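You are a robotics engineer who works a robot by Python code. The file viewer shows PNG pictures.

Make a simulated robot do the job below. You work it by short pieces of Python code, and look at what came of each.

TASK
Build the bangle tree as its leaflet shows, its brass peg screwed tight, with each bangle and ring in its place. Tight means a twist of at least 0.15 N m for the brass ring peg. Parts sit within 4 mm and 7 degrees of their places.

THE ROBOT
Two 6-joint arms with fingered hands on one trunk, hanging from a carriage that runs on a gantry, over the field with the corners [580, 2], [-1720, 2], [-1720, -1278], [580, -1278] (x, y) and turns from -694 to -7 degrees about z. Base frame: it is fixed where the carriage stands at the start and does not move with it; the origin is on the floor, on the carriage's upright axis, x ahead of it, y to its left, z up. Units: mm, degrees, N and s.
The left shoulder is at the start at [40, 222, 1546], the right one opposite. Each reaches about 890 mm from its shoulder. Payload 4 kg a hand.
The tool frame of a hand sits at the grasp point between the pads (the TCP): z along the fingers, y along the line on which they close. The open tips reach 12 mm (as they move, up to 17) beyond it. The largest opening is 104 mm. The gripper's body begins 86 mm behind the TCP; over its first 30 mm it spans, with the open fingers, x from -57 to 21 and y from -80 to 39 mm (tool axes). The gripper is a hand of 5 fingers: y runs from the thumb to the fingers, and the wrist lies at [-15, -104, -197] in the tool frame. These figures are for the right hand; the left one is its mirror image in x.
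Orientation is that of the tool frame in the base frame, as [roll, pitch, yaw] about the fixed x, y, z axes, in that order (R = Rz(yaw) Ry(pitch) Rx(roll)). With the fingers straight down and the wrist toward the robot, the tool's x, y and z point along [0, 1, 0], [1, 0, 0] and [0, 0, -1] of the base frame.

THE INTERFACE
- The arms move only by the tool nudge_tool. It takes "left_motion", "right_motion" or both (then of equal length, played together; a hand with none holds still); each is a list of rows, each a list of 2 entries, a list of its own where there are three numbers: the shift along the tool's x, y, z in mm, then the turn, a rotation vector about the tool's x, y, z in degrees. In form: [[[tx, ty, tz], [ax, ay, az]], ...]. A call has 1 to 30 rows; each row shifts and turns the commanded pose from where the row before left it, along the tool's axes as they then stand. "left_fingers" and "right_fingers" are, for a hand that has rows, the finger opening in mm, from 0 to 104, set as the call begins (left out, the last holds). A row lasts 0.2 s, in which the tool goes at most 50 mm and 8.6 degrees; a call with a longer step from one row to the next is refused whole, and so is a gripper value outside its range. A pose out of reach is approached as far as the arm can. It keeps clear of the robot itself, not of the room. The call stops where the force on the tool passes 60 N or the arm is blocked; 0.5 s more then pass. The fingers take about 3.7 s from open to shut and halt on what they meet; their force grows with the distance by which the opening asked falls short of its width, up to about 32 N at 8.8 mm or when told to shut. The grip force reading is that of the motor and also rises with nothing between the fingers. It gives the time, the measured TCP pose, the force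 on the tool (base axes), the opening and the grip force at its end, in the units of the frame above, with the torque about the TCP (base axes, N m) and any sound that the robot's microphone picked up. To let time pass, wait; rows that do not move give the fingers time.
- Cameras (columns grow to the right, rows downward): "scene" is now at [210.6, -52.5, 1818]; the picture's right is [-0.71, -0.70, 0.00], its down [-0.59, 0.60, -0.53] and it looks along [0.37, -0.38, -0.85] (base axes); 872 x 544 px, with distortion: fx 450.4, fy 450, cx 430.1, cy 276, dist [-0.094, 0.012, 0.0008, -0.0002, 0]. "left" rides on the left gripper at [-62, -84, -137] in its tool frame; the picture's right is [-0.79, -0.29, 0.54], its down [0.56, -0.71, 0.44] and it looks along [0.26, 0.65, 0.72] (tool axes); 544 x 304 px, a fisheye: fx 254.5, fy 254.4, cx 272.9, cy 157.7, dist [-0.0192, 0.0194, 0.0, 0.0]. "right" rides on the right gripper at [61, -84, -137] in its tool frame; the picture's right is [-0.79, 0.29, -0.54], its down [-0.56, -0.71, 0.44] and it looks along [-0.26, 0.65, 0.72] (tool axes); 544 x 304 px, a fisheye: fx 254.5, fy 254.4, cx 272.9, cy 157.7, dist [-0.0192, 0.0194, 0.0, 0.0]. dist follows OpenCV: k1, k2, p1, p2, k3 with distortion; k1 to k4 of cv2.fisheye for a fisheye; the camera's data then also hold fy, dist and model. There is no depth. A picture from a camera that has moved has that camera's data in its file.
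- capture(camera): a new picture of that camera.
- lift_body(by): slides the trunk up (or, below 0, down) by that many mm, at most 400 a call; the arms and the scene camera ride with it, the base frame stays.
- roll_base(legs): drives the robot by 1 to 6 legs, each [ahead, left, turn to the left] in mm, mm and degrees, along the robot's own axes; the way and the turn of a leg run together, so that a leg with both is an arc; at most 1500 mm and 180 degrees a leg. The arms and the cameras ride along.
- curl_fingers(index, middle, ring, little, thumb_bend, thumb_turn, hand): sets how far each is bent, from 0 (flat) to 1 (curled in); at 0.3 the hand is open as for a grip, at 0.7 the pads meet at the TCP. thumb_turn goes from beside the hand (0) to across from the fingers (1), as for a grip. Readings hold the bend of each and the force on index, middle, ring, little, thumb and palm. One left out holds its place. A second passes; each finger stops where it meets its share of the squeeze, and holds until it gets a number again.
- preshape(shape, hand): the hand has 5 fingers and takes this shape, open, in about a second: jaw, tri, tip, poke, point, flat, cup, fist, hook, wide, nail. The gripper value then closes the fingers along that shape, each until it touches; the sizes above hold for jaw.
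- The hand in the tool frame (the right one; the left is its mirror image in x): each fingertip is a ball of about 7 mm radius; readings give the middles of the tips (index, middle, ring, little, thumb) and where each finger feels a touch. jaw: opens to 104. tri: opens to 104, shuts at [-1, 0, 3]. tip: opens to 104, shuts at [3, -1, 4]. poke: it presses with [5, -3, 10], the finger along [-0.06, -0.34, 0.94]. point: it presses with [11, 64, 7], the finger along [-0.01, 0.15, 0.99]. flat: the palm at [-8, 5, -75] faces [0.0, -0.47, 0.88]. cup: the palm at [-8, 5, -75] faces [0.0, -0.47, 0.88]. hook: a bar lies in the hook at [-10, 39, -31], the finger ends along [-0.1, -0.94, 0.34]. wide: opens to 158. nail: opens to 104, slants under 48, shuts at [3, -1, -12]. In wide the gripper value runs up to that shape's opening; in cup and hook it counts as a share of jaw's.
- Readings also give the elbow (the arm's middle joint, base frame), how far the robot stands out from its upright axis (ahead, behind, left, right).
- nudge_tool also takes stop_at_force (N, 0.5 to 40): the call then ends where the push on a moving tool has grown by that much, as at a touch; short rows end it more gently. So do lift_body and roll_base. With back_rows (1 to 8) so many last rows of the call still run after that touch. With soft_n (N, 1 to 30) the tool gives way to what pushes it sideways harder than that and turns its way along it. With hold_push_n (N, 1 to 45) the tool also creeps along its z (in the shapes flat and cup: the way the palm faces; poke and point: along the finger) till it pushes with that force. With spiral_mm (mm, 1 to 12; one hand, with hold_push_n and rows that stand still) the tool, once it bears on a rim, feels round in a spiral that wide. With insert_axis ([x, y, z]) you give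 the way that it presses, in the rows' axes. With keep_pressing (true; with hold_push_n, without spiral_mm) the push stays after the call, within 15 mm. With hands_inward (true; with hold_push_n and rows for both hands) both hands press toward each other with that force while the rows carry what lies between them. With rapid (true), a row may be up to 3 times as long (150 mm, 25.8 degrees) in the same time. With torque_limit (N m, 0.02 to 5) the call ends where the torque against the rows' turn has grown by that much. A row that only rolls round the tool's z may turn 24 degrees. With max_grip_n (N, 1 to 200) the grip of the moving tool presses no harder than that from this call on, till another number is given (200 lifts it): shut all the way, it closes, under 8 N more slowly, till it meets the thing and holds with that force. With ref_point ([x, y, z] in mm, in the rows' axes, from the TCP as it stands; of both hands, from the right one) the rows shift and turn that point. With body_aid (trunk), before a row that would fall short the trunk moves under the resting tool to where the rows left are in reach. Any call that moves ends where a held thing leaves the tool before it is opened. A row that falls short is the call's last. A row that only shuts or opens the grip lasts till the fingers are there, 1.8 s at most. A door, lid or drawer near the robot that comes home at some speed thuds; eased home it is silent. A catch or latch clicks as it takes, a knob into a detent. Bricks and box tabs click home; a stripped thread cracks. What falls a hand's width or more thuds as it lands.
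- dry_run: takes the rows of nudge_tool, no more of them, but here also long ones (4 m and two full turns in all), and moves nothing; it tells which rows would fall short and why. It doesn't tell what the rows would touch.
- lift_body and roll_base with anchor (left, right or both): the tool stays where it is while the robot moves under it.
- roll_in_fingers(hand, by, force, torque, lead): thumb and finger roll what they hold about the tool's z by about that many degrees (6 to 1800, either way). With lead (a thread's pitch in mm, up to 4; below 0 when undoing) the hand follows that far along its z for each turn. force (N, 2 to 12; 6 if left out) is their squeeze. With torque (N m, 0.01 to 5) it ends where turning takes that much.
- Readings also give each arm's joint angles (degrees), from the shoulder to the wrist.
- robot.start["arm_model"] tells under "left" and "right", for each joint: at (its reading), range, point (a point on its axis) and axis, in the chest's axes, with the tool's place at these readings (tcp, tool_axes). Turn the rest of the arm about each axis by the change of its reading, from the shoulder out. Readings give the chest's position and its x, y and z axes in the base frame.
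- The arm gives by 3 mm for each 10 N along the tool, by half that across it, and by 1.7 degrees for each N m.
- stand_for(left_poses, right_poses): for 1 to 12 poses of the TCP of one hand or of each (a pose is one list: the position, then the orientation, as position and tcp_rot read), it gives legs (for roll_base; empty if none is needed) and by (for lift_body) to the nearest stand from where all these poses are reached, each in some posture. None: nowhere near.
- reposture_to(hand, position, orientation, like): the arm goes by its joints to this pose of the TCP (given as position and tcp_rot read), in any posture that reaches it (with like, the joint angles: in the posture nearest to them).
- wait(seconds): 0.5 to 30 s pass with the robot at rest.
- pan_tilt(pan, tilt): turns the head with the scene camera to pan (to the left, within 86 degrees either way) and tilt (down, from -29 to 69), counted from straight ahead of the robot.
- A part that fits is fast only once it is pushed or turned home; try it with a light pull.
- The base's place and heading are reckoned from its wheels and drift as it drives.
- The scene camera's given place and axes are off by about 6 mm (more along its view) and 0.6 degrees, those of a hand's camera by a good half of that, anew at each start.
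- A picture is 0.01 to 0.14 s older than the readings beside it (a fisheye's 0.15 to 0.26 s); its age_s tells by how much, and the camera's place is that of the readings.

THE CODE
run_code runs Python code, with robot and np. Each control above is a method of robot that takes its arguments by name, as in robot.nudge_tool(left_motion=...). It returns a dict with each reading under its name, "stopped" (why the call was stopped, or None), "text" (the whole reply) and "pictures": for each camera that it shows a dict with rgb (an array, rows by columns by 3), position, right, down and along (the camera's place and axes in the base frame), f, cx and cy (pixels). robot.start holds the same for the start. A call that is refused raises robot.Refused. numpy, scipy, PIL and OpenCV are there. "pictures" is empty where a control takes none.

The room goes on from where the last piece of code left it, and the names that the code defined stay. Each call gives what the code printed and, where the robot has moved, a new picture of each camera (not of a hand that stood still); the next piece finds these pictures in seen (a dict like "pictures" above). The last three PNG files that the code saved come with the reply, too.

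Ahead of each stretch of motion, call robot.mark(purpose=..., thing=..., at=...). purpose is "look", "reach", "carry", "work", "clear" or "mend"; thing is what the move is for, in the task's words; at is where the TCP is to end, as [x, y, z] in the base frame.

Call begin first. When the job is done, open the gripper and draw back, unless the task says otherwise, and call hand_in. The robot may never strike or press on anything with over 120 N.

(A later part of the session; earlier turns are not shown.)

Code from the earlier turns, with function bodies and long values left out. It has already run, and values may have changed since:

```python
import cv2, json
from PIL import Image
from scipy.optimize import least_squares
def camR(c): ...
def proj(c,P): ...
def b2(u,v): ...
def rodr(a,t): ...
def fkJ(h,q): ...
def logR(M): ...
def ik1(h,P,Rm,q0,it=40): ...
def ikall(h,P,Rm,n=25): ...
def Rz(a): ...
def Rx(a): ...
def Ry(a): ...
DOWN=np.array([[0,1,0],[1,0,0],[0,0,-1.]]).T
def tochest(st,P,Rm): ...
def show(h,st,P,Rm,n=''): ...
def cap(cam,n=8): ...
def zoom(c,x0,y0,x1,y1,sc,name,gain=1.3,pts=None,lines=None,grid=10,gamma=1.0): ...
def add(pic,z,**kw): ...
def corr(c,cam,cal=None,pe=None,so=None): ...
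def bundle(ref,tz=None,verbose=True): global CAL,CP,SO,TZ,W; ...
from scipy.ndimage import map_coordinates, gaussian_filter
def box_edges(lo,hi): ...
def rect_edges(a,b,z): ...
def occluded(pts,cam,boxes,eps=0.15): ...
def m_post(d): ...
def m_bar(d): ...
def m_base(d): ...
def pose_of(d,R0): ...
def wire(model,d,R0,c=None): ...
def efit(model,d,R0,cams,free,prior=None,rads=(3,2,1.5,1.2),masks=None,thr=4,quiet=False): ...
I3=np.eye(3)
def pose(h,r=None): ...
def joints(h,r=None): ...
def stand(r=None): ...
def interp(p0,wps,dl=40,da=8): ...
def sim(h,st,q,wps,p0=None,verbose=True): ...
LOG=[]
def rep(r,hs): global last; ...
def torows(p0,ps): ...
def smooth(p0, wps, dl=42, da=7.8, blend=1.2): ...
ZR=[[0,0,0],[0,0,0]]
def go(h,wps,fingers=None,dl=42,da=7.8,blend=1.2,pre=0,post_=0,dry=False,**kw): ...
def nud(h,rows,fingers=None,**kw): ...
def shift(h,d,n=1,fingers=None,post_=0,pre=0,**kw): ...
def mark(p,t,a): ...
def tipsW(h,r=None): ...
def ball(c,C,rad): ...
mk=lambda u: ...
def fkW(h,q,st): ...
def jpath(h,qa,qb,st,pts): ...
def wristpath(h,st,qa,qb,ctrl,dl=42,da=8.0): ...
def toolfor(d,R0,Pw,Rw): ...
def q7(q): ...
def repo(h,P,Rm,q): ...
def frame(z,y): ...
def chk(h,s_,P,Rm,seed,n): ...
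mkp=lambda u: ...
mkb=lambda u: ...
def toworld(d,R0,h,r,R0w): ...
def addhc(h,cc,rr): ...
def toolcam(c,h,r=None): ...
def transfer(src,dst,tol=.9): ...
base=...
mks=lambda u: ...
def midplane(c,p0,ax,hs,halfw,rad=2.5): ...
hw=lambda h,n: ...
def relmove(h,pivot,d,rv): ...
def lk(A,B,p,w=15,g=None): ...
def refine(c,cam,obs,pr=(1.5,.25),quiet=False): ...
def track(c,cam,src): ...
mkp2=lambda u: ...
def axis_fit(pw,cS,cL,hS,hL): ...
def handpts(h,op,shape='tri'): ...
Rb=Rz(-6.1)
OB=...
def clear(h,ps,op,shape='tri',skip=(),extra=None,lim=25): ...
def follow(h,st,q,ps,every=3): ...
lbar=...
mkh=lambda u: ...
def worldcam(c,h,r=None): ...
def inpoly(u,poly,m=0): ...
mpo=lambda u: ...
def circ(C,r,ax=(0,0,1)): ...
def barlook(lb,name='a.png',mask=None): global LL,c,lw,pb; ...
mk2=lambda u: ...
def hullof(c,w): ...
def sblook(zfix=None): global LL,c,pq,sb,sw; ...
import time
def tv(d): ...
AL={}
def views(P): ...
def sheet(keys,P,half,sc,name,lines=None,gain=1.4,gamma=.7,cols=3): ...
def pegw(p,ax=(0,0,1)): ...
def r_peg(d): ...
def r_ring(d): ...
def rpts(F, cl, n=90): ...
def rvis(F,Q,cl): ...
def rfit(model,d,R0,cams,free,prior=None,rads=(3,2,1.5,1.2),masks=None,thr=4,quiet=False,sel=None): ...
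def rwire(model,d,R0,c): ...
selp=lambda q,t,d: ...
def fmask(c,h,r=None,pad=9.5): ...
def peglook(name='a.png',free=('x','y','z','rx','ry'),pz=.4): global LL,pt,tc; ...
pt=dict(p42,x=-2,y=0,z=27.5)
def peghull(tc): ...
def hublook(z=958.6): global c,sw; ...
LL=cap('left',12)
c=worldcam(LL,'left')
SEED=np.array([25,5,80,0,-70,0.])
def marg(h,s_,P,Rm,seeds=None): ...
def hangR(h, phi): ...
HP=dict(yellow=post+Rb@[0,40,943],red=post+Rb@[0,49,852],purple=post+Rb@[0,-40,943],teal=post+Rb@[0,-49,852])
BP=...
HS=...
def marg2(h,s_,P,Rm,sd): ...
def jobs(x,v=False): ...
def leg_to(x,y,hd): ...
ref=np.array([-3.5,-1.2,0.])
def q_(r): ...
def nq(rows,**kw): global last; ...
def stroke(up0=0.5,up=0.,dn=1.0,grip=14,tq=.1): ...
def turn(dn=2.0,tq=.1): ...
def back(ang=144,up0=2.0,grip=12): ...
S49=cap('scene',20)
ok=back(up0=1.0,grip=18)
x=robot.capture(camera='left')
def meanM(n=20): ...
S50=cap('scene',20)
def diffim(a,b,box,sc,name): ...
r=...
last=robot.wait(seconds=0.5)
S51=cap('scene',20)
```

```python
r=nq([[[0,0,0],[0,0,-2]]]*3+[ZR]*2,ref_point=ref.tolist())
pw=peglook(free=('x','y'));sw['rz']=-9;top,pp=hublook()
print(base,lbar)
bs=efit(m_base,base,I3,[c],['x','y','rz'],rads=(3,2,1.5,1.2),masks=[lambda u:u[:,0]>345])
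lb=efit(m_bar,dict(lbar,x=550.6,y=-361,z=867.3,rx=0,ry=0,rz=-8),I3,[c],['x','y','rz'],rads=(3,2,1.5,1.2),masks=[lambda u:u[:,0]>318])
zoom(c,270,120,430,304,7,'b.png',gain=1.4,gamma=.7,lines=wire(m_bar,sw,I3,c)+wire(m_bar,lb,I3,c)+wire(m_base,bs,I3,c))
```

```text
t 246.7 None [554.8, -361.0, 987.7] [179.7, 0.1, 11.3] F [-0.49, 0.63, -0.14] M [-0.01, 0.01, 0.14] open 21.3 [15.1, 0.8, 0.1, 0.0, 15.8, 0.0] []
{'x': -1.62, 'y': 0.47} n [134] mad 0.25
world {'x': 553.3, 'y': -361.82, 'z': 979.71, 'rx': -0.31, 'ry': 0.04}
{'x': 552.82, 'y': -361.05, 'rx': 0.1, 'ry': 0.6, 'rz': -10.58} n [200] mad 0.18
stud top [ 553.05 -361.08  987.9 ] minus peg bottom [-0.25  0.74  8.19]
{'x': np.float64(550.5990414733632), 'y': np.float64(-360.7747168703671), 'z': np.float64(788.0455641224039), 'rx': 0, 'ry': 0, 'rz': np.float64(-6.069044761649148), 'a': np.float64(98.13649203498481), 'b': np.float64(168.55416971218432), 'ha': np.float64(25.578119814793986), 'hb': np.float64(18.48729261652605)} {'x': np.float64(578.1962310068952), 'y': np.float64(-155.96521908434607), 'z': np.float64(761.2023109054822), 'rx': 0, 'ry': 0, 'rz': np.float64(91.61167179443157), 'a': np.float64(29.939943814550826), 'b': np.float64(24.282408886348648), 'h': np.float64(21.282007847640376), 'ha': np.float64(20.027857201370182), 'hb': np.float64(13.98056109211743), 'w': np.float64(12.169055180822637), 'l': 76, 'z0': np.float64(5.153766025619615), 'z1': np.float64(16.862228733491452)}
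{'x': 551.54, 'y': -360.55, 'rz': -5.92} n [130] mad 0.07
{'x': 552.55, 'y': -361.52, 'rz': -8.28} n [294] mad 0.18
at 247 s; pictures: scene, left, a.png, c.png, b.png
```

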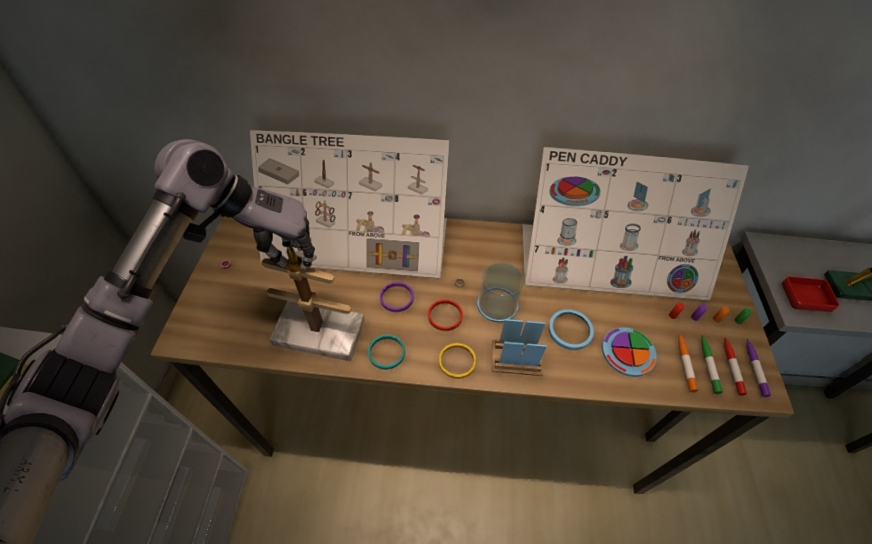

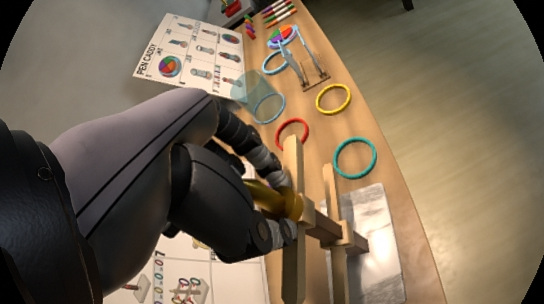

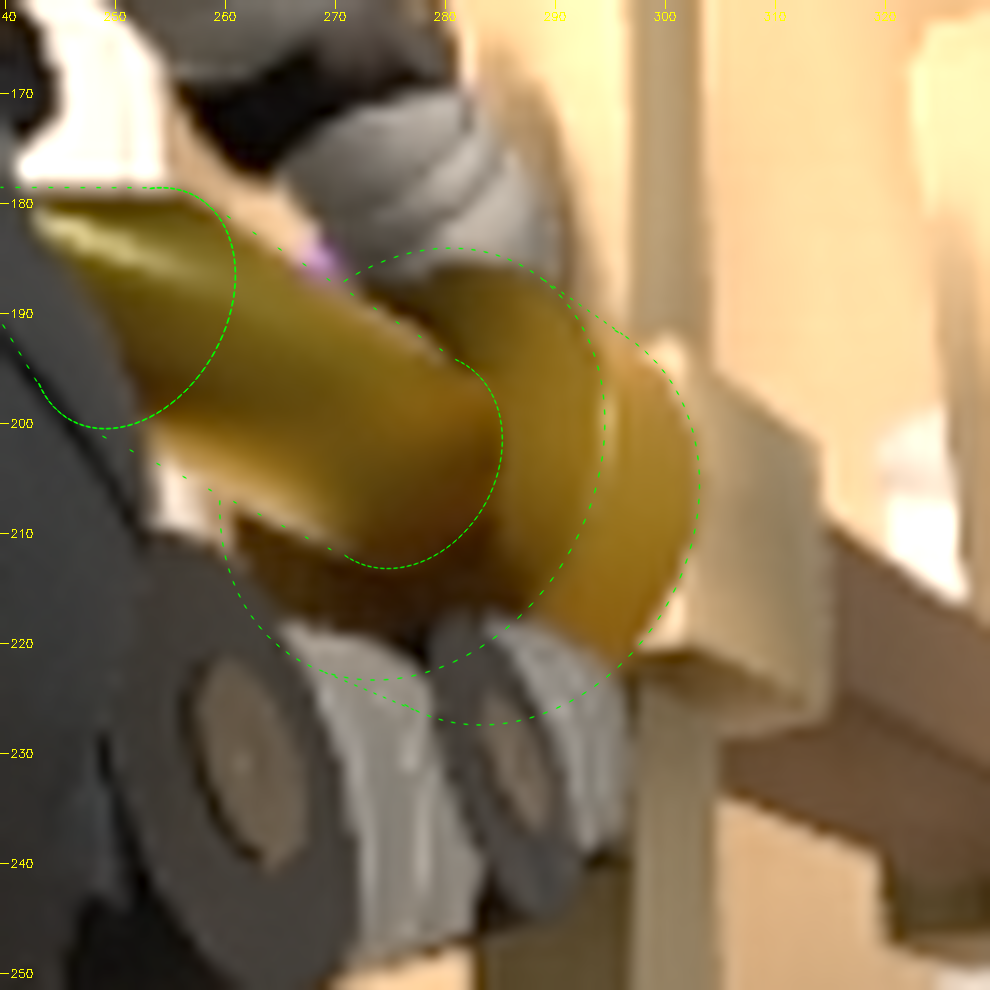

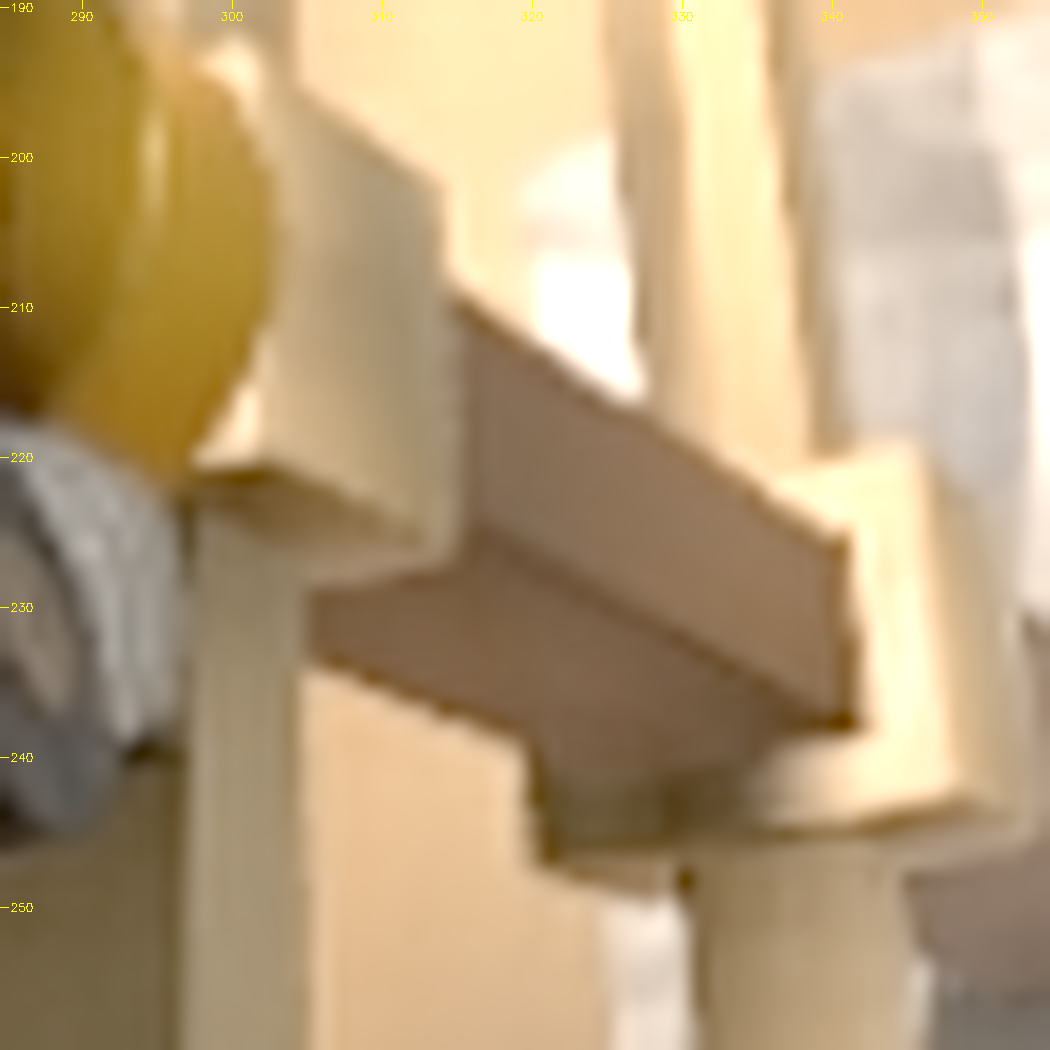

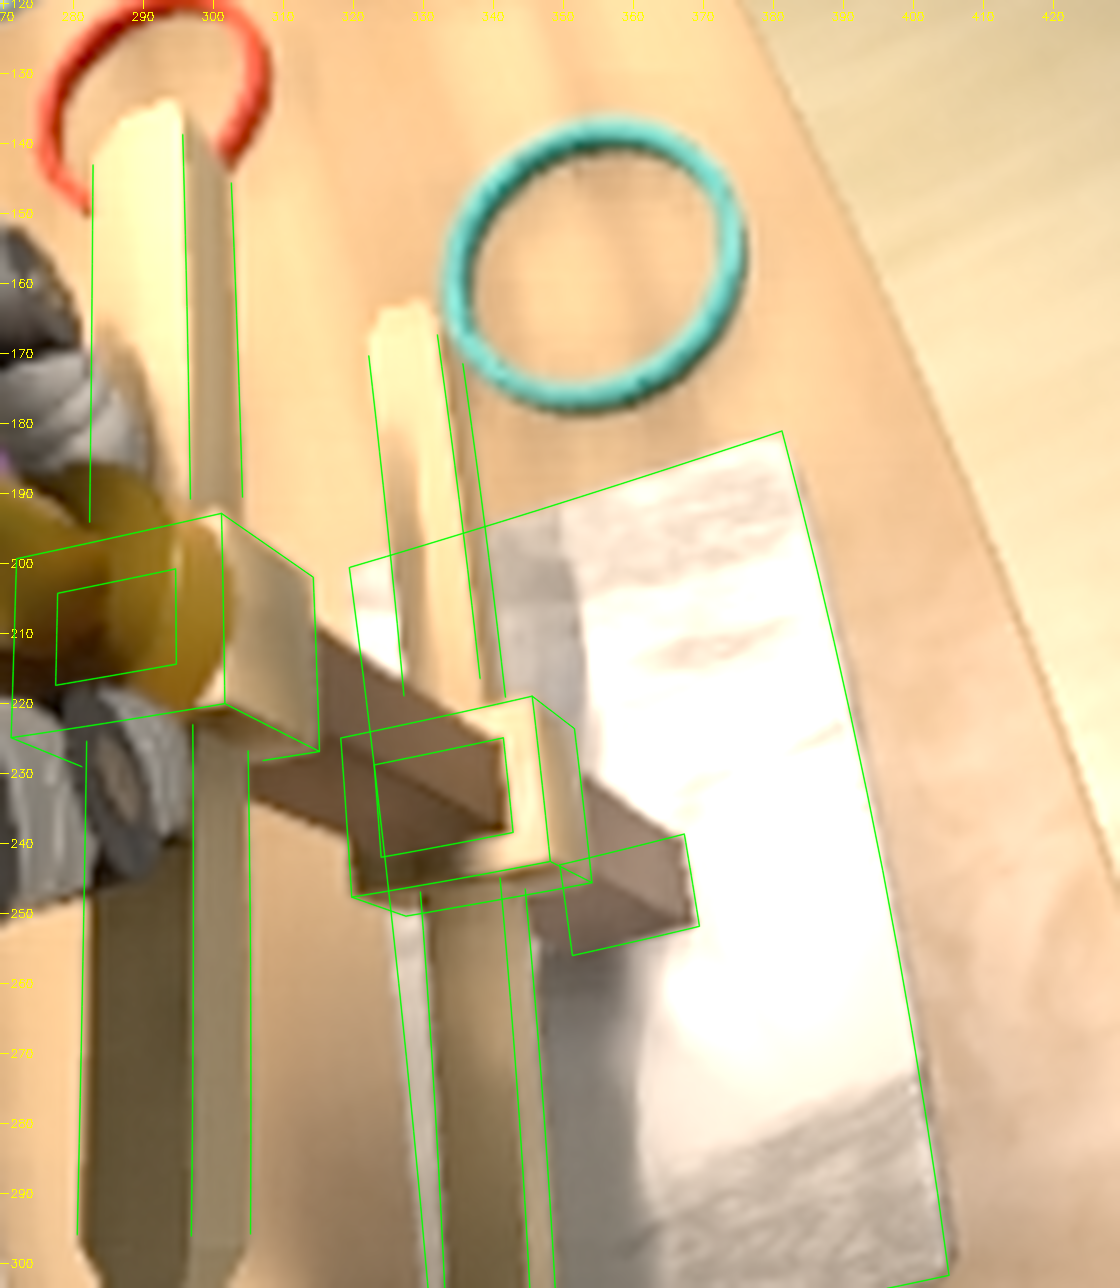

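```python
r=nq([[[0,0,0],[0,0,-2.75]]]*4+[ZR]*2,ref_point=ref.tolist())
pw=peglook(free=('x','y'));sw['rz']=-8.5;top,pp=hublook()
bs=efit(m_base,base,I3,[c],['x','y','rz'],rads=(3,2,1.5,1.2),masks=[lambda u:u[:,0]>345])
lb=efit(m_bar,dict(lbar,x=551.6,y=-361,z=867.3,rx=0,ry=0,rz=-7),I3,[c],['x','y','rz'],rads=(3,2,1.5,1.2),masks=[lambda u:u[:,0]>318])
L52=LL;rL52=last;AL['L52']=c
import os
for f in 'abc':os.remove(f+'.png')
print({k:W[k] for k in ('gBL','gTL','gTR','gBR')});views(np.mean([W[k] for k in ('gBL','gTL','gTR','gBR')],0))
```

```text
t 247.9 None [552.4, -361.8, 988.7] [179.8, 0.1, 22.0] F [-0.11, 0.3, 0.67] M [-0.03, 0.06, 0.0] open 20.8 [16.4, 1.5, 0.1, 0.0, 16.9, 0.0] []
{'x': -1.24, 'y': 0.29} n [130] mad 0.30
world {'x': 551.35, 'y': -362.57, 'z': 980.7, 'rx': -0.22, 'ry': 0.02}
{'x': 551.74, 'y': -359.85, 'rx': 0.96, 'ry': 0.51, 'rz': -7.02} n [158] mad 0.20
stud top [ 551.93 -360.2   987.9 ] minus peg bottom [0.57 2.36 7.19]
{'x': 549.68, 'y': -361.85, 'rz': -5.78} n [132] mad 0.17
{'x': 551.25, 'y': -362.68, 'rz': -5.39} n [298] mad 0.18
{'gBL': array([ 722.5 , -430.98,  775.43]), 'gTL': array([ 756.4 , -430.9 ,  834.13]), 'gTR': array([ 757.21, -548.64,  833.24]), 'gBR': array([ 721.81, -548.67,  775.69])}
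(np.float64(1.23), 'L42', array([252.,  32.]), array([ 176., -230., -121.]))
(np.float64(1.34), 'L41', array([274.,  53.]), array([ 177., -239., -165.]))
(np.float64(1.42), 'L28', array([341.,  35.]), array([ 280., -101., -203.]))
(np.float64(1.48), 'L27', array([349.,  47.]), array([ 282., -102., -230.]))
(np.float64(1.51), 'L47', array([482., 136.]), array([ 200.,  -28., -325.]))
(np.float64(1.55), 'L6', array([322.,  52.]), array([ 329., -199.,  -92.]))
(np.float64(1.55), 'L10', array([348., 176.]), array([ 317., -232.,   20.]))
(np.float64(1.56), 'L8', array([357., 164.]), array([ 323., -232.,  -16.]))
(np.float64(1.57), 'L7', array([349., 172.]), array([ 323., -225.,  -71.]))
(np.float64(1.64), 'L25', array([373.,  75.]), array([ 287., -100., -287.]))
(np.float64(1.64), 'L40', array([361.,  98.]), array([ 272.,  -74., -309.]))
(np.float64(1.65), 'L23', array([370.,  81.]), array([ 286., -105., -291.]))
(np.float64(1.65), 'L24', array([374.,  78.]), array([ 289.,  -99., -288.]))
(np.float64(1.7), 'L3', array([129., 125.]), array([ 247., -337., -110.]))
(np.float64(1.71), 'L4', array([280.,  28.]), array([ 329., -279.,  -62.]))
(np.float64(1.74), 'L4b', array([296.,  23.]), array([ 330., -279.,  -93.]))
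(np.float64(1.78), 'L18', array([387., 189.]), array([ 382., -228.,  -83.]))
(np.float64(1.78), 'L21', array([376., 102.]), array([ 282., -115., -335.]))
(np.float64(1.78), 'L2', array([158., 142.]), array([ 244., -341., -169.]))
(np.float64(1.81), 'L43', array([392., 123.]), array([ 272.,  -56., -369.]))
(np.float64(1.81), 'L52', array([246., 186.]), array([ 274., -185., -321.]))
(np.float64(1.85), 'S7', array([442., 173.]), array([ 494.,   67., -666.]))
(np.float64(1.85), 'S8', array([442., 173.]), array([ 494.,   66., -666.]))
(np.float64(1.87), 'L46', array([273., 159.]), array([ 289., -160., -343.]))
(np.float64(2.05), 'S1', array([479., 287.]), array([ 366.,  -36., -847.]))
(np.float64(2.67), 'R0', array([290., 105.]), array([ 540., -127., -392.]))
(np.float64(2.7), 'S0', array([401., 262.]), array([  531.,  -429., -1007.]))
at 248 s; pictures: scene, left
```

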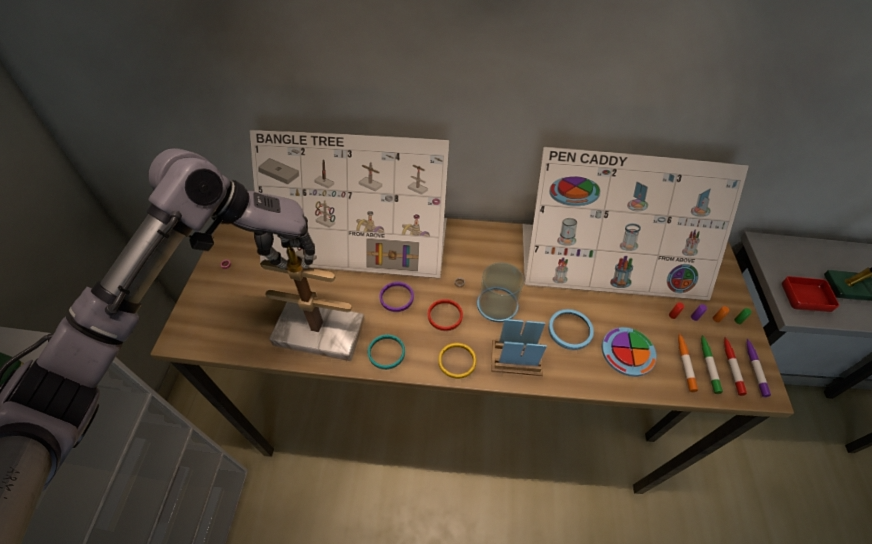

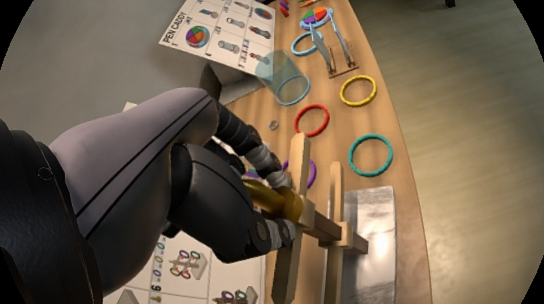

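```python
g0=np.mean([W[k] for k in ('gBL','gTL','gTR','gBR')],0);gu=(W['gTR']+W['gBR']-W['gTL']-W['gBL'])/2/170;gv=(W['gBL']+W['gBR']-W['gTL']-W['gTR'])/2/100
def rect(c,u0=-100,u1=100,v0=-60,v1=60,sc=6):
    U,V=np.meshgrid(np.arange(u0,u1,1/sc),np.arange(v0,v1,1/sc));Q=g0+U[...,None]*gu+V[...,None]*gv
    uv=proj(c,Q.reshape(-1,3)).reshape(*U.shape,2).astype(np.float32)
    return cv2.remap(c.get('rgbf',c['rgb']).astype(np.float32),uv[...,0],uv[...,1],cv2.INTER_LANCZOS4)
ims=[rect(AL[k]) for k in ('L47','L41','L42','L28','L27','L25','L40','L24','L43','L21')]
acc=[]
for im in ims:
    Hm=np.eye(3,dtype=np.float32)
    sm=lambda a:cv2.GaussianBlur(a.mean(2),(0,0),6)
    cc,Hm=cv2.findTransformECC(sm(ims[0]),sm(im),Hm,cv2.MOTION_HOMOGRAPHY,(3,40,1e-5),None,1)
    w=cv2.warpPerspective(im,Hm,im.shape[1::-1],flags=cv2.INTER_CUBIC|cv2.WARP_INVERSE_MAP,borderMode=cv2.BORDER_REPLICATE);print(round(cc,3),end=' ')
    if cc>.95:acc.append(w*ims[0].mean((0,1))/w.mean((0,1)))
TOPV=np.mean(acc,0);sh=TOPV+1.2*(TOPV-cv2.GaussianBlur(TOPV,(0,0),9))
Image.fromarray(np.clip(sh*1.35,0,255).astype(np.uint8)).save('a.png')
from scipy.signal import find_peaks
for rows_ in (np.r_[180:260,460:540],np.r_[345:375]):
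    pr=TOPV[rows_].mean(0);g=np.linalg.norm(np.gradient(pr,axis=0),axis=1);pk,_=find_peaks(g,height=.5,distance=10);print([(round(p/6-100,1),round(float(g[p]),1)) for p in pk])
big=rect(AL['L47'],-330,130,-330,60,3.2);Image.fromarray(np.clip(big*1.25,0,255).astype(np.uint8)).save('b.png')
```

```text
1.0 0.994 0.78 0.651 0.974 0.959 0.995 0.995 0.994 0.979 [(np.float64(-90.7), 7.4), (np.float64(-86.5), 1.1), (np.float64(-60.8), 5.1), (np.float64(-57.3), 1.5), (np.float64(-52.7), 1.4), (np.float64(-49.2), 5.7), (np.float64(-41.2), 2.8), (np.float64(-37.3), 2.5), (np.float64(23.2), 0.6), (np.float64(27.3), 4.0), (np.float64(31.8), 1.6), (np.float64(37.5), 1.7), (np.float64(41.0), 1.9), (np.float64(45.3), 1.5), (np.float64(50.0), 3.9), (np.float64(75.0), 1.4), (np.float64(79.0), 8.5)]
[(np.float64(-90.8), 7.7), (np.float64(-85.2), 0.5), (np.float64(-75.3), 1.2), (np.float64(-71.8), 1.6), (np.float64(-52.2), 3.8), (np.float64(-48.8), 4.6), (np.float64(-41.5), 3.0), (np.float64(-37.3), 2.2), (np.float64(-20.8), 3.0), (np.float64(-16.3), 1.7), (np.float64(-13.0), 1.7), (np.float64(-10.2), 0.5), (np.float64(-6.8), 1.8), (np.float64(1.3), 3.1), (np.float64(7.2), 2.8), (np.float64(23.5), 0.7), (np.float64(27.5), 4.1), (np.float64(31.8), 1.8), (np.float64(36.7), 1.6), (np.float64(41.0), 4.4), (np.float64(44.8), 0.9), (np.float64(59.3), 1.9), (np.float64(63.0), 1.4), (np.float64(75.0), 1.6), (np.float64(79.2), 9.5), (np.float64(83.3), 0.6)]
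at 248 s; pictures: a.png, b.png
```

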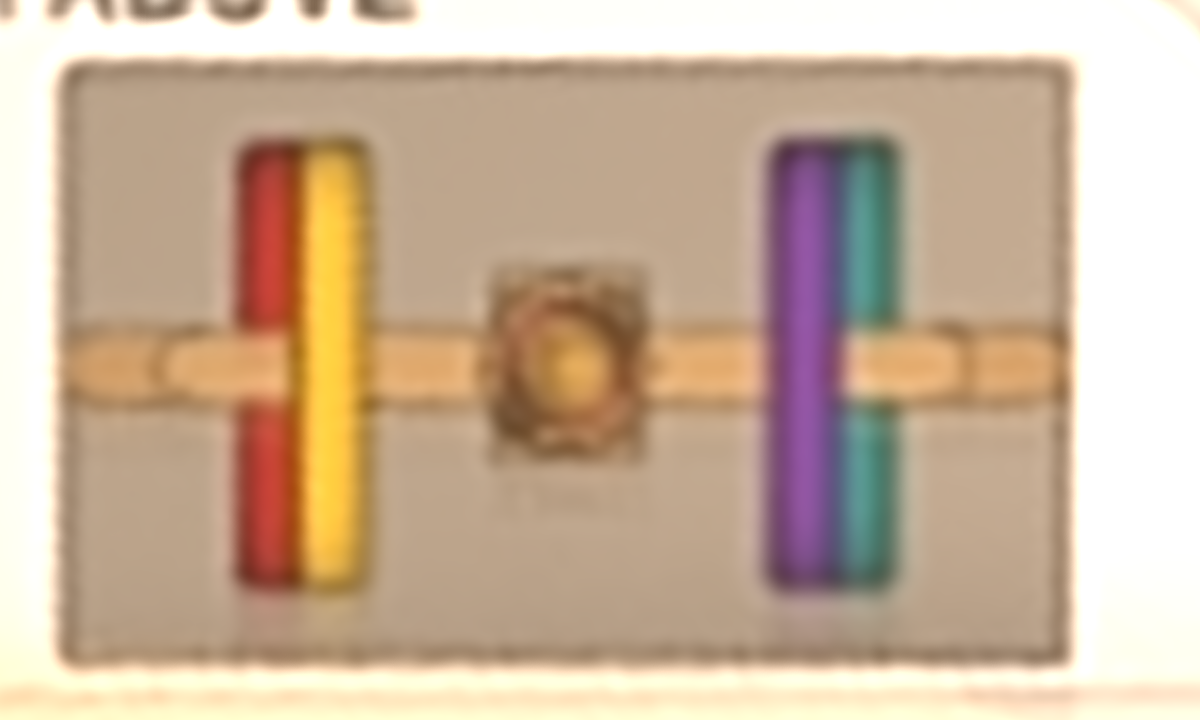

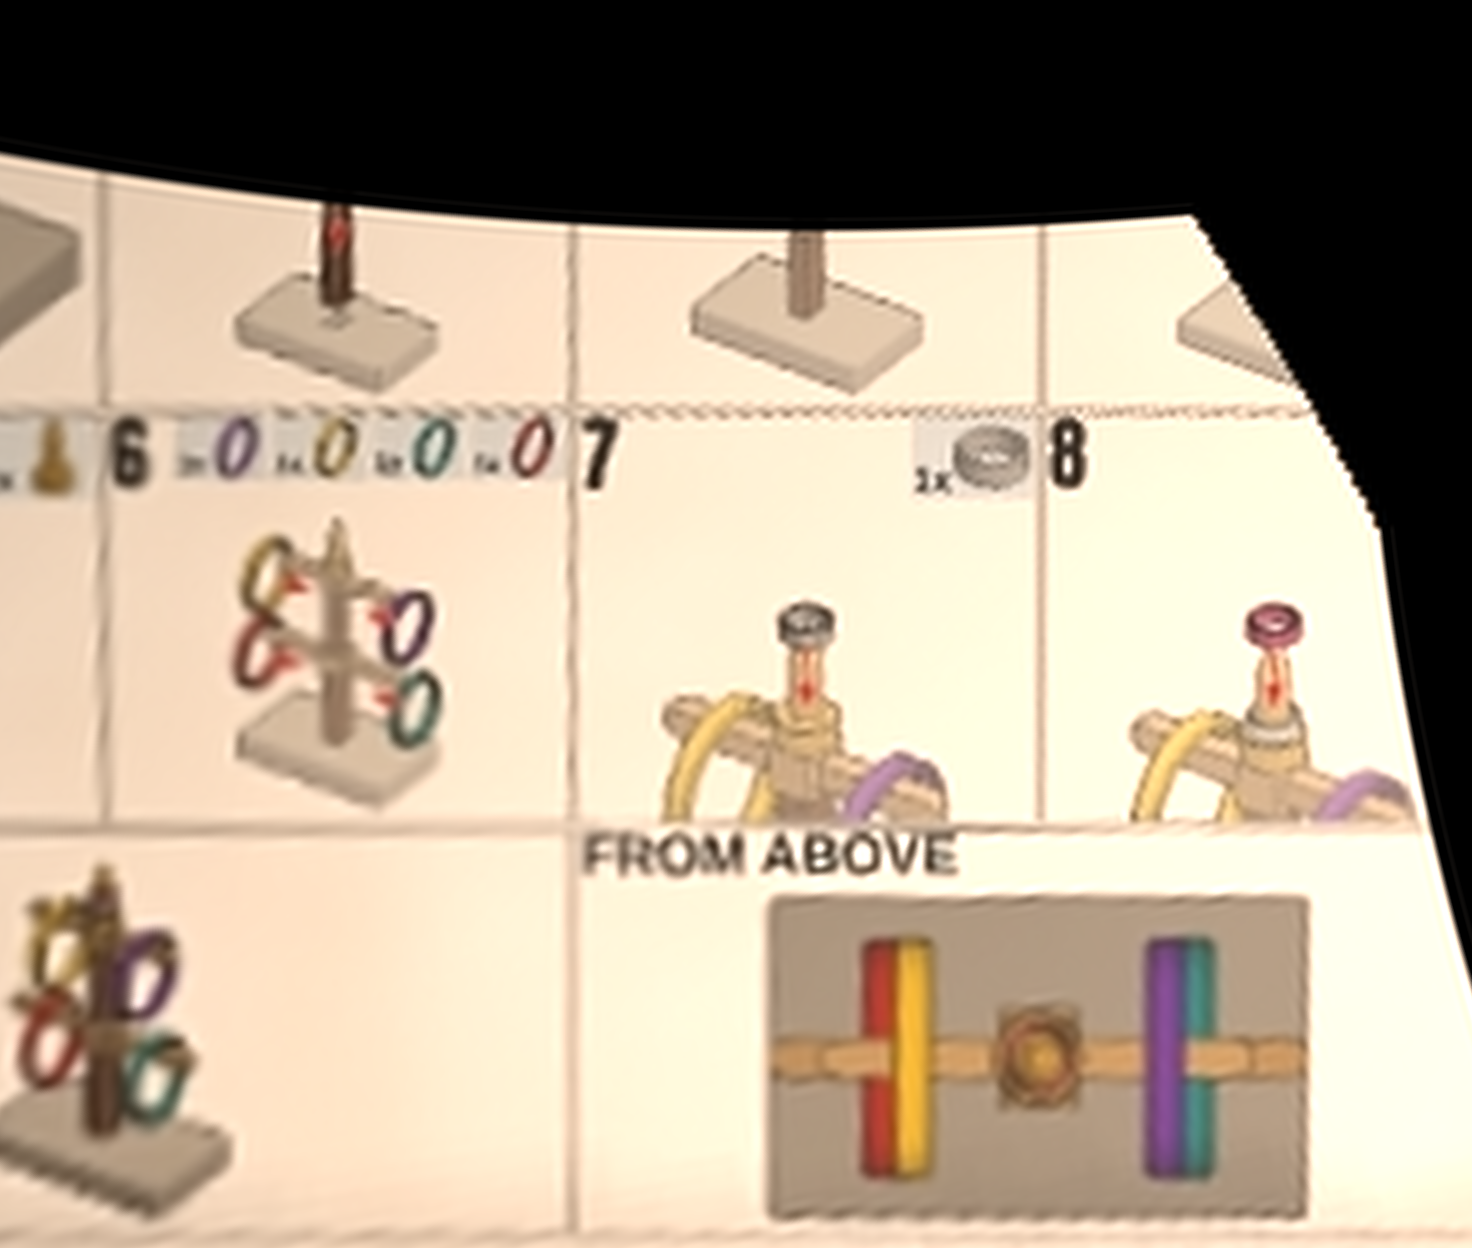

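```python
seenop={}
for r in LOG:
    if r.get('left_shape')=='tri':seenop[round(r['left_opening']/8)]=(r['left_opening'],r['left_fingertips'])
for k in sorted(seenop):print(seenop[k])
BG={}
for n,ks in dict(yellow=['L52','L46','L25'],red=['L52','L46','L40','L43'],teal=['L52','L46','L40','L43'],purple=['L41','L42','L47','L40','L43']).items():
    BG[n]=rfit(r_ring,dict(x=BP[n][0],y=BP[n][1],z=767,rx=0,ry=0,rz=0,h=8,ro=38,ri=32),I3,[AL[k] for k in ks],['x','y','z','h','ro','ri'] if n=='purple' else ['x','y','h','ro','ri'],prior=dict(z=2))
sheet(['L41','L42','L47'],BP['purple'],36,7,'a.png',lines=rwire(r_ring,BG['purple'],I3,AL['L41']));sheet(['L41','L42','L47'],BP['purple'],36,7,'b.png')
sheet(['L52','L46','L25'],BP['yellow'],28,9,'c.png',lines=rwire(r_ring,BG['yellow'],I3,AL['L52']))
```

```text
(5.9, [[-5.7, 11.6, 4.0], [10.0, 11.8, 4.0], [27.2, -3.2, -65.3], [43.3, -6.9, -70.0], [0.1, -10.3, 3.7]])
(12.0, [[-6.7, 12.9, 4.1], [10.5, 13.2, 2.6], [27.1, -5.9, -63.2], [42.0, -8.2, -69.2], [-0.2, -12.9, 1.5]])
(29.3, [[-6.9, 21.6, 4.5], [10.0, 21.9, 3.7], [26.2, -7.1, -55.6], [41.9, -9.7, -61.9], [1.3, -23.2, 3.0]])
(41.3, [[-7.8, 27.2, 4.3], [10.1, 27.1, 4.7], [25.9, -6.5, -55.7], [42.3, -10.1, -61.3], [0.4, -28.5, 2.6]])
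(103.5, [[-11.2, 57.8, 3.3], [10.3, 59.1, 3.7], [26.0, -6.8, -50.9], [42.2, -9.4, -56.3], [-0.8, -58.6, 2.6]])
{'x': 516.45, 'y': -651.82, 'h': -0.0, 'ro': 34.85, 'ri': 34.83} n [350, 352, 98] mad 0.24
{'x': 617.93, 'y': -615.15, 'h': 0.01, 'ro': 36.46, 'ri': 31.56} n [258, 294, 347, 337] mad 0.29
{'x': 519.62, 'y': -506.05, 'h': 7.32, 'ro': 34.13, 'ri': 34.14} n [287, 300, 335, 364] mad 0.35
{'x': 652.34, 'y': -504.42, 'z': 768.79, 'h': 8.22, 'ro': 34.38, 'ri': 33.75} n [253, 242, 256, 208, 240] mad 0.40
at 248 s; pictures: a.png, b.png, c.png
```

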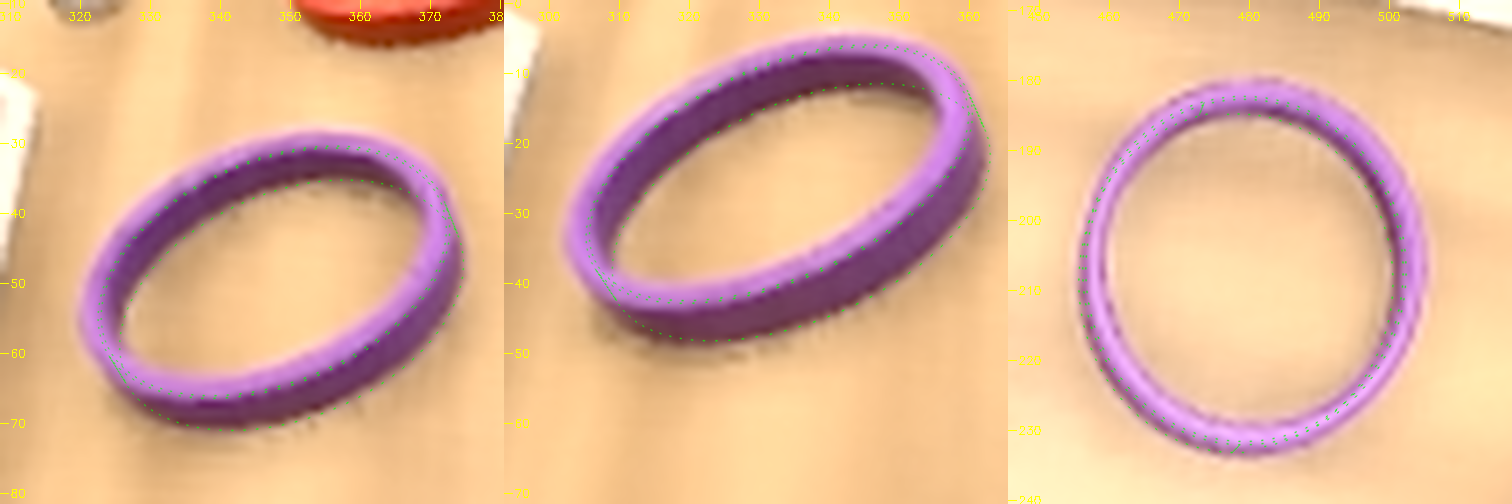

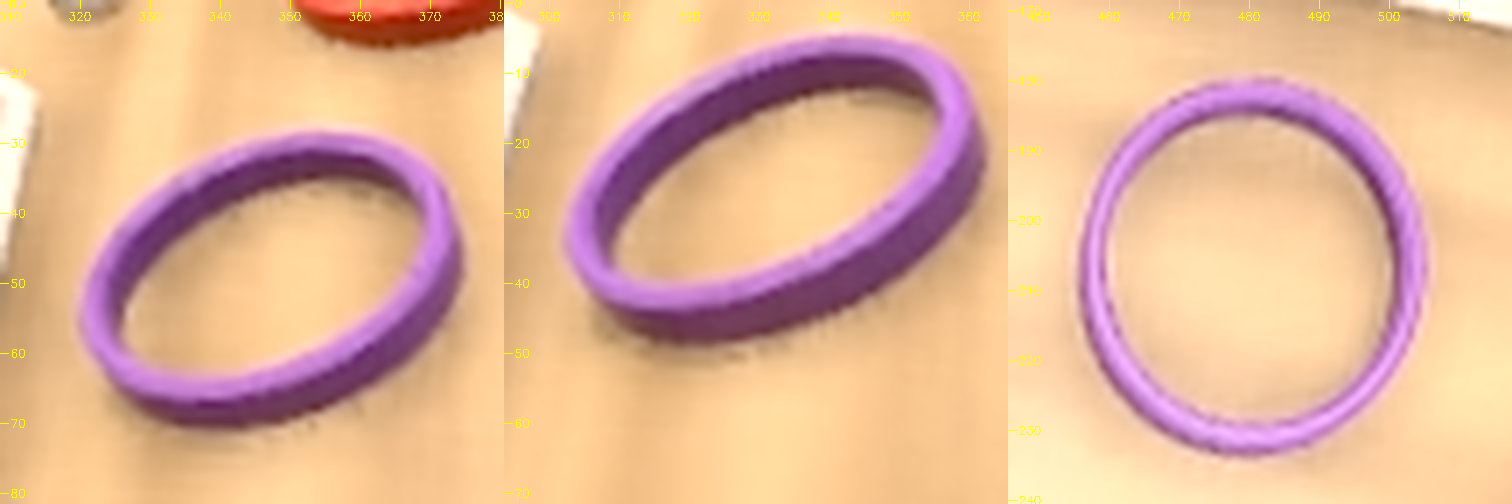

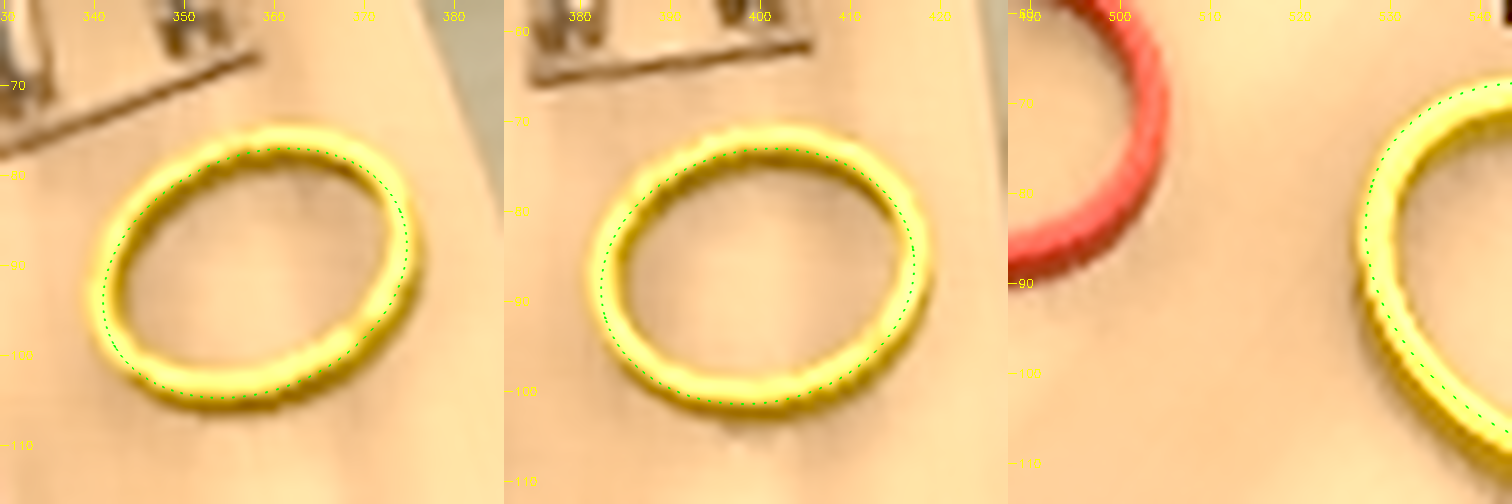

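```python
def cmask(c,n):
    im=c.get('rgbf',c['rgb']).astype(np.float32);R_,G_,B_=im[...,0],im[...,1],im[...,2];s_=im.sum(2)+15
    v,lo,hi={'yellow':((2*G_-R_-B_+(G_-B_))/s_,.2,.4),'red':((R_-G_-.5*np.abs(G_-B_))/s_,.08,.25),'purple':((B_-G_)/s_,-.01,.09),'teal':((G_-R_)/s_,0.0,.12),'pink':((R_+B_-2*G_)/s_,.08,.25)}[n]
    return np.clip((v-lo)/(hi-lo),0,1)
def rays(c,uv):
    K=np.array([[c['f'],0,c['cx']],[0,c.get('fy',c['f']),c['cy']],[0,0,1.]]);D=np.array(c['dist'],float);p=uv.astype(np.float64)[:,None]
    x=(cv2.fisheye.undistortPoints(p,K,D[:4]) if c['model']=='fisheye' else cv2.undistortPoints(p,K,D))[:,0]
    v=np.c_[x,np.ones(len(x))]@camR(c).T;return v/np.linalg.norm(v,axis=1)[:,None]
def ringsd(d,R0,c,V):
    P,Rm=pose_of(d,R0);o=Rm.T@(c['position']-P);v=V@Rm;rr=(d['ro']-d['ri'])/2;rm=d['ro']-rr;hh=max(d['h']/2-rr,.01)
    t=np.linspace(0,2*np.pi,120,endpoint=False);C=np.c_[rm*np.cos(t),rm*np.sin(t),0*t]-o   # stadium section: distance of ray to axial segments
    cv=v@C.T;vz=v[:,2:3];s_=np.clip(-(C[None,:,2]-cv*vz)/(1-vz**2+1e-9),-hh,hh)
    d2=(C**2).sum(1)[None]+2*s_*C[None,:,2]+s_**2-(cv+s_*vz)**2
    return (np.sqrt(np.maximum(d2.min(1),0))-rr)*c['f']/np.linalg.norm(o)
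def bfit(n,d,R0,cams,free,prior=None,masks=None,quiet=False,blurs=(2.5,.7)):
    d=dict(d);d0=dict(d);prior=prior or {}
    for bl in blurs:
        data=[];P,Rm=pose_of(d,R0)
        for i,c in enumerate(cams):
            m=gaussian_filter(cmask(c,n),bl);u=proj(c,circ(P,d['ro']+4,Rm[:,2]));H,Wd=m.shape
            X,Y=np.meshgrid(np.arange(max(0,int(u[:,0].min()-10)),min(Wd,int(u[:,0].max()+10))),np.arange(max(0,int(u[:,1].min()-10)),min(H,int(u[:,1].max()+10))));uv=np.c_[X.ravel(),Y.ravel()]
            if masks and masks[i] is not None:uv=uv[masks[i](uv)]
            V=rays(c,uv);k=np.flatnonzero(ringsd(d,R0,c,V)<2+2*bl);k=k[::max(1,len(k)//1500)];data.append((c,V[k],m[uv[k,1],uv[k,0]]))
        def res(x):
            dd=dict(d);dd.update(zip(free,x));return np.concatenate([(1/(1+np.exp(np.clip(ringsd(dd,R0,c,V)*1.7/np.hypot(bl,.4),-30,30)))-m)/.5 for c,V,m in data]+[[(dd[k]-d0[k])/prior.get(k,10) for k in free]])
        o=least_squares(res,[d[k] for k in free],jac=lambda x:np.array([(res(x+.1*e)-res(x-.1*e))/.2 for e in np.eye(len(x))]).T,max_nfev=12);d.update(zip(free,o.x))
    if not quiet:print(n,{k:round(float(d[k]),2) for k in free},'rms %.3f'%(np.sqrt(np.mean(o.fun**2))*.5))
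    return d
def bwire(d,R0):
    P,Rm=pose_of(d,R0);return [circ(P+Rm[:,2]*z,r,Rm[:,2]) for z in (-d['h']/2+1,d['h']/2-1) for r in (d['ro']-1,d['ri']+1)]
b0=dict(z=766.7,rx=0,ry=0,rz=0,h=12,ro=38,ri=32)
t=time.time()
for k in ('L41','L42','L47'):bfit('purple',dict(b0,x=654,y=-507),I3,[AL[k]],['x','y','h','ro','ri'])
for n,ks in dict(yellow=['L52','L46','S8'],red=['L52','L46','L40','L43'],teal=['L52','L46','L40','L43'],purple=['L41','L42','L47','L40','L43']).items():
    BG[n]=bfit(n,dict(b0,x=BP[n][0],y=BP[n][1]),I3,[AL[k] for k in ks],['x','y','ro','ri'])
print(time.time()-t)
Image.fromarray((np.vstack([np.hstack([cmask(AL['L46'],n) for n in a]) for a in (('yellow','red'),('teal','purple'))])*255).astype(np.uint8)).save('a.png')
```

```text
purple {'x': 655.29, 'y': -511.01, 'h': 10.78, 'ro': 37.21, 'ri': 31.83} rms 0.066
purple {'x': 656.06, 'y': -511.02, 'h': 10.98, 'ro': 36.88, 'ri': 31.83} rms 0.079
purple {'x': 655.11, 'y': -506.55, 'h': 10.36, 'ro': 37.32, 'ri': 31.49} rms 0.039
yellow {'x': 514.0, 'y': -650.7, 'ro': 36.55, 'ri': 32.18} rms 0.171
red {'x': 620.14, 'y': -618.44, 'ro': 37.96, 'ri': 30.81} rms 0.126
teal {'x': 520.33, 'y': -508.58, 'ro': 36.67, 'ri': 32.4} rms 0.138
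purple {'x': 655.78, 'y': -509.11, 'ro': 36.77, 'ri': 31.8} rms 0.196
4.285284757614136
at 248 s; pictures: a.png
```

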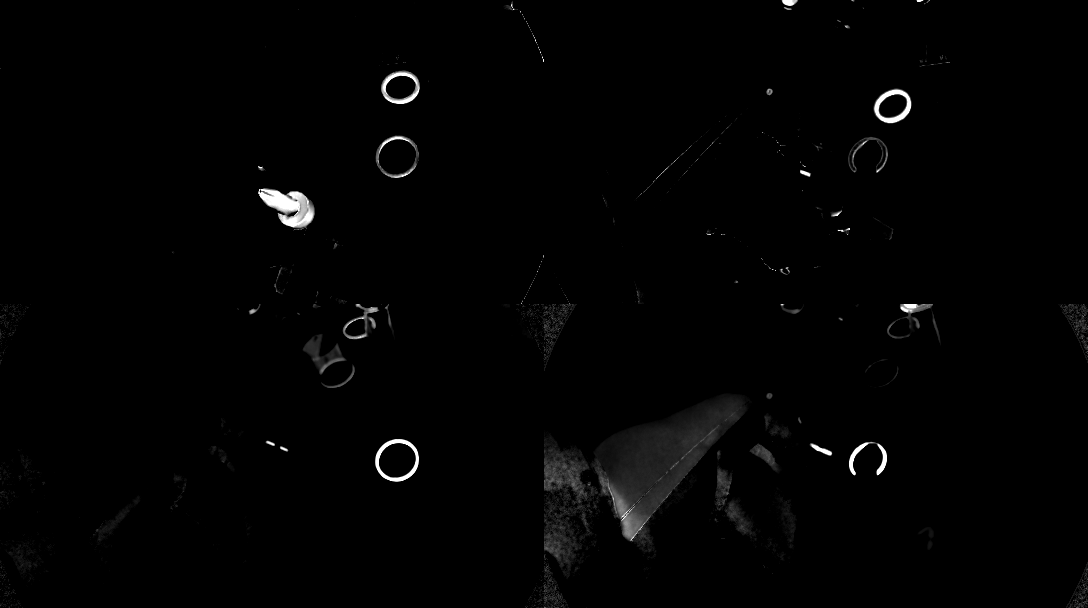

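```python
b0.update(z=766.8,h=10.8,ro=37.3,ri=31.7)
OB['peg']=(np.array([550.6,-361.5,1006]),I3,np.array([14,14,26.]))
OB['leaflet2']=(OB['leaflet'][0]+[0,-625,0],OB['leaflet'][1],OB['leaflet'][2])
def armclear(h,s_,q,ps,lim=40):
    out={};A=Rz(s_[3]);Q=[];em=0
    for i,(P,Rm) in enumerate(ps):
        q,e=ik1(h,*tochest(s_,P,Rm),q);em=max(em,e);Q.append(q);p=fkJ(h,q)[3]@A.T+s_[:3]
        S=np.array([[*(p[3]+(p[4]-p[3])*t),48] for t in np.linspace(-.4,1,8)]+[[*p[4],58],[*p[2],60]])
        for n,(C,B,hf) in OB.items():
            d=np.abs((S[:,:3]-C)@B)-hf;d=(np.linalg.norm(np.maximum(d,0),axis=1)-S[:,3]).min()
            if d<out.get(n,(lim,))[0]:out[n]=(round(float(d)),i)
    Q=np.array(Q);print(' arm',out,'end',q.round(),'min',Q.min(0).round(),'max',Q.max(0).round(),'err %.3f'%em);return q
def ringpts(z=4,r=34.5):t=np.arange(12)*np.pi/6;return np.c_[r*np.cos(t),r*np.sin(t),0*t+z,0*t+5]
s2=(*stand()[:2],1130,stand()[3])
for n,yws in (('yellow',(-20,-35,-50)),('red',(0,-15,-25))):
    for yw in yws:
        print(n,yw);ps=[(np.array([BG[n]['x'],BG[n]['y'],z]),Rz(yw)@DOWN) for z in (900,860,820,790,773)];armclear('left',s2,SEED,ps);clear('left',ps,92,skip=('table',),lim=40)
for n in ('yellow','red'):
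    for ph in (15,30,45,60):
        print(n,ph);ps=[(HP[n]+Rb@[0,y+4,z],hangR('left',ph)) for y,z in ((50,12),(0,12),(0,0))];armclear('left',s2,HS[0],ps);clear('left',ps,88,lim=30)
```

```text
Traceback (most recent call last):
  File "code132", line 3, in <module>
    OB['leaflet2']=(OB['leaflet'][0]+[0,-625,0],OB['leaflet'][1],OB['leaflet'][2])
                    ~~~~~~~~~~~~~~~~^~~~~~~~~~~
TypeError: can only concatenate tuple (not "list") to tuple
at 248 s; pictures: none, as the robot has not moved
```

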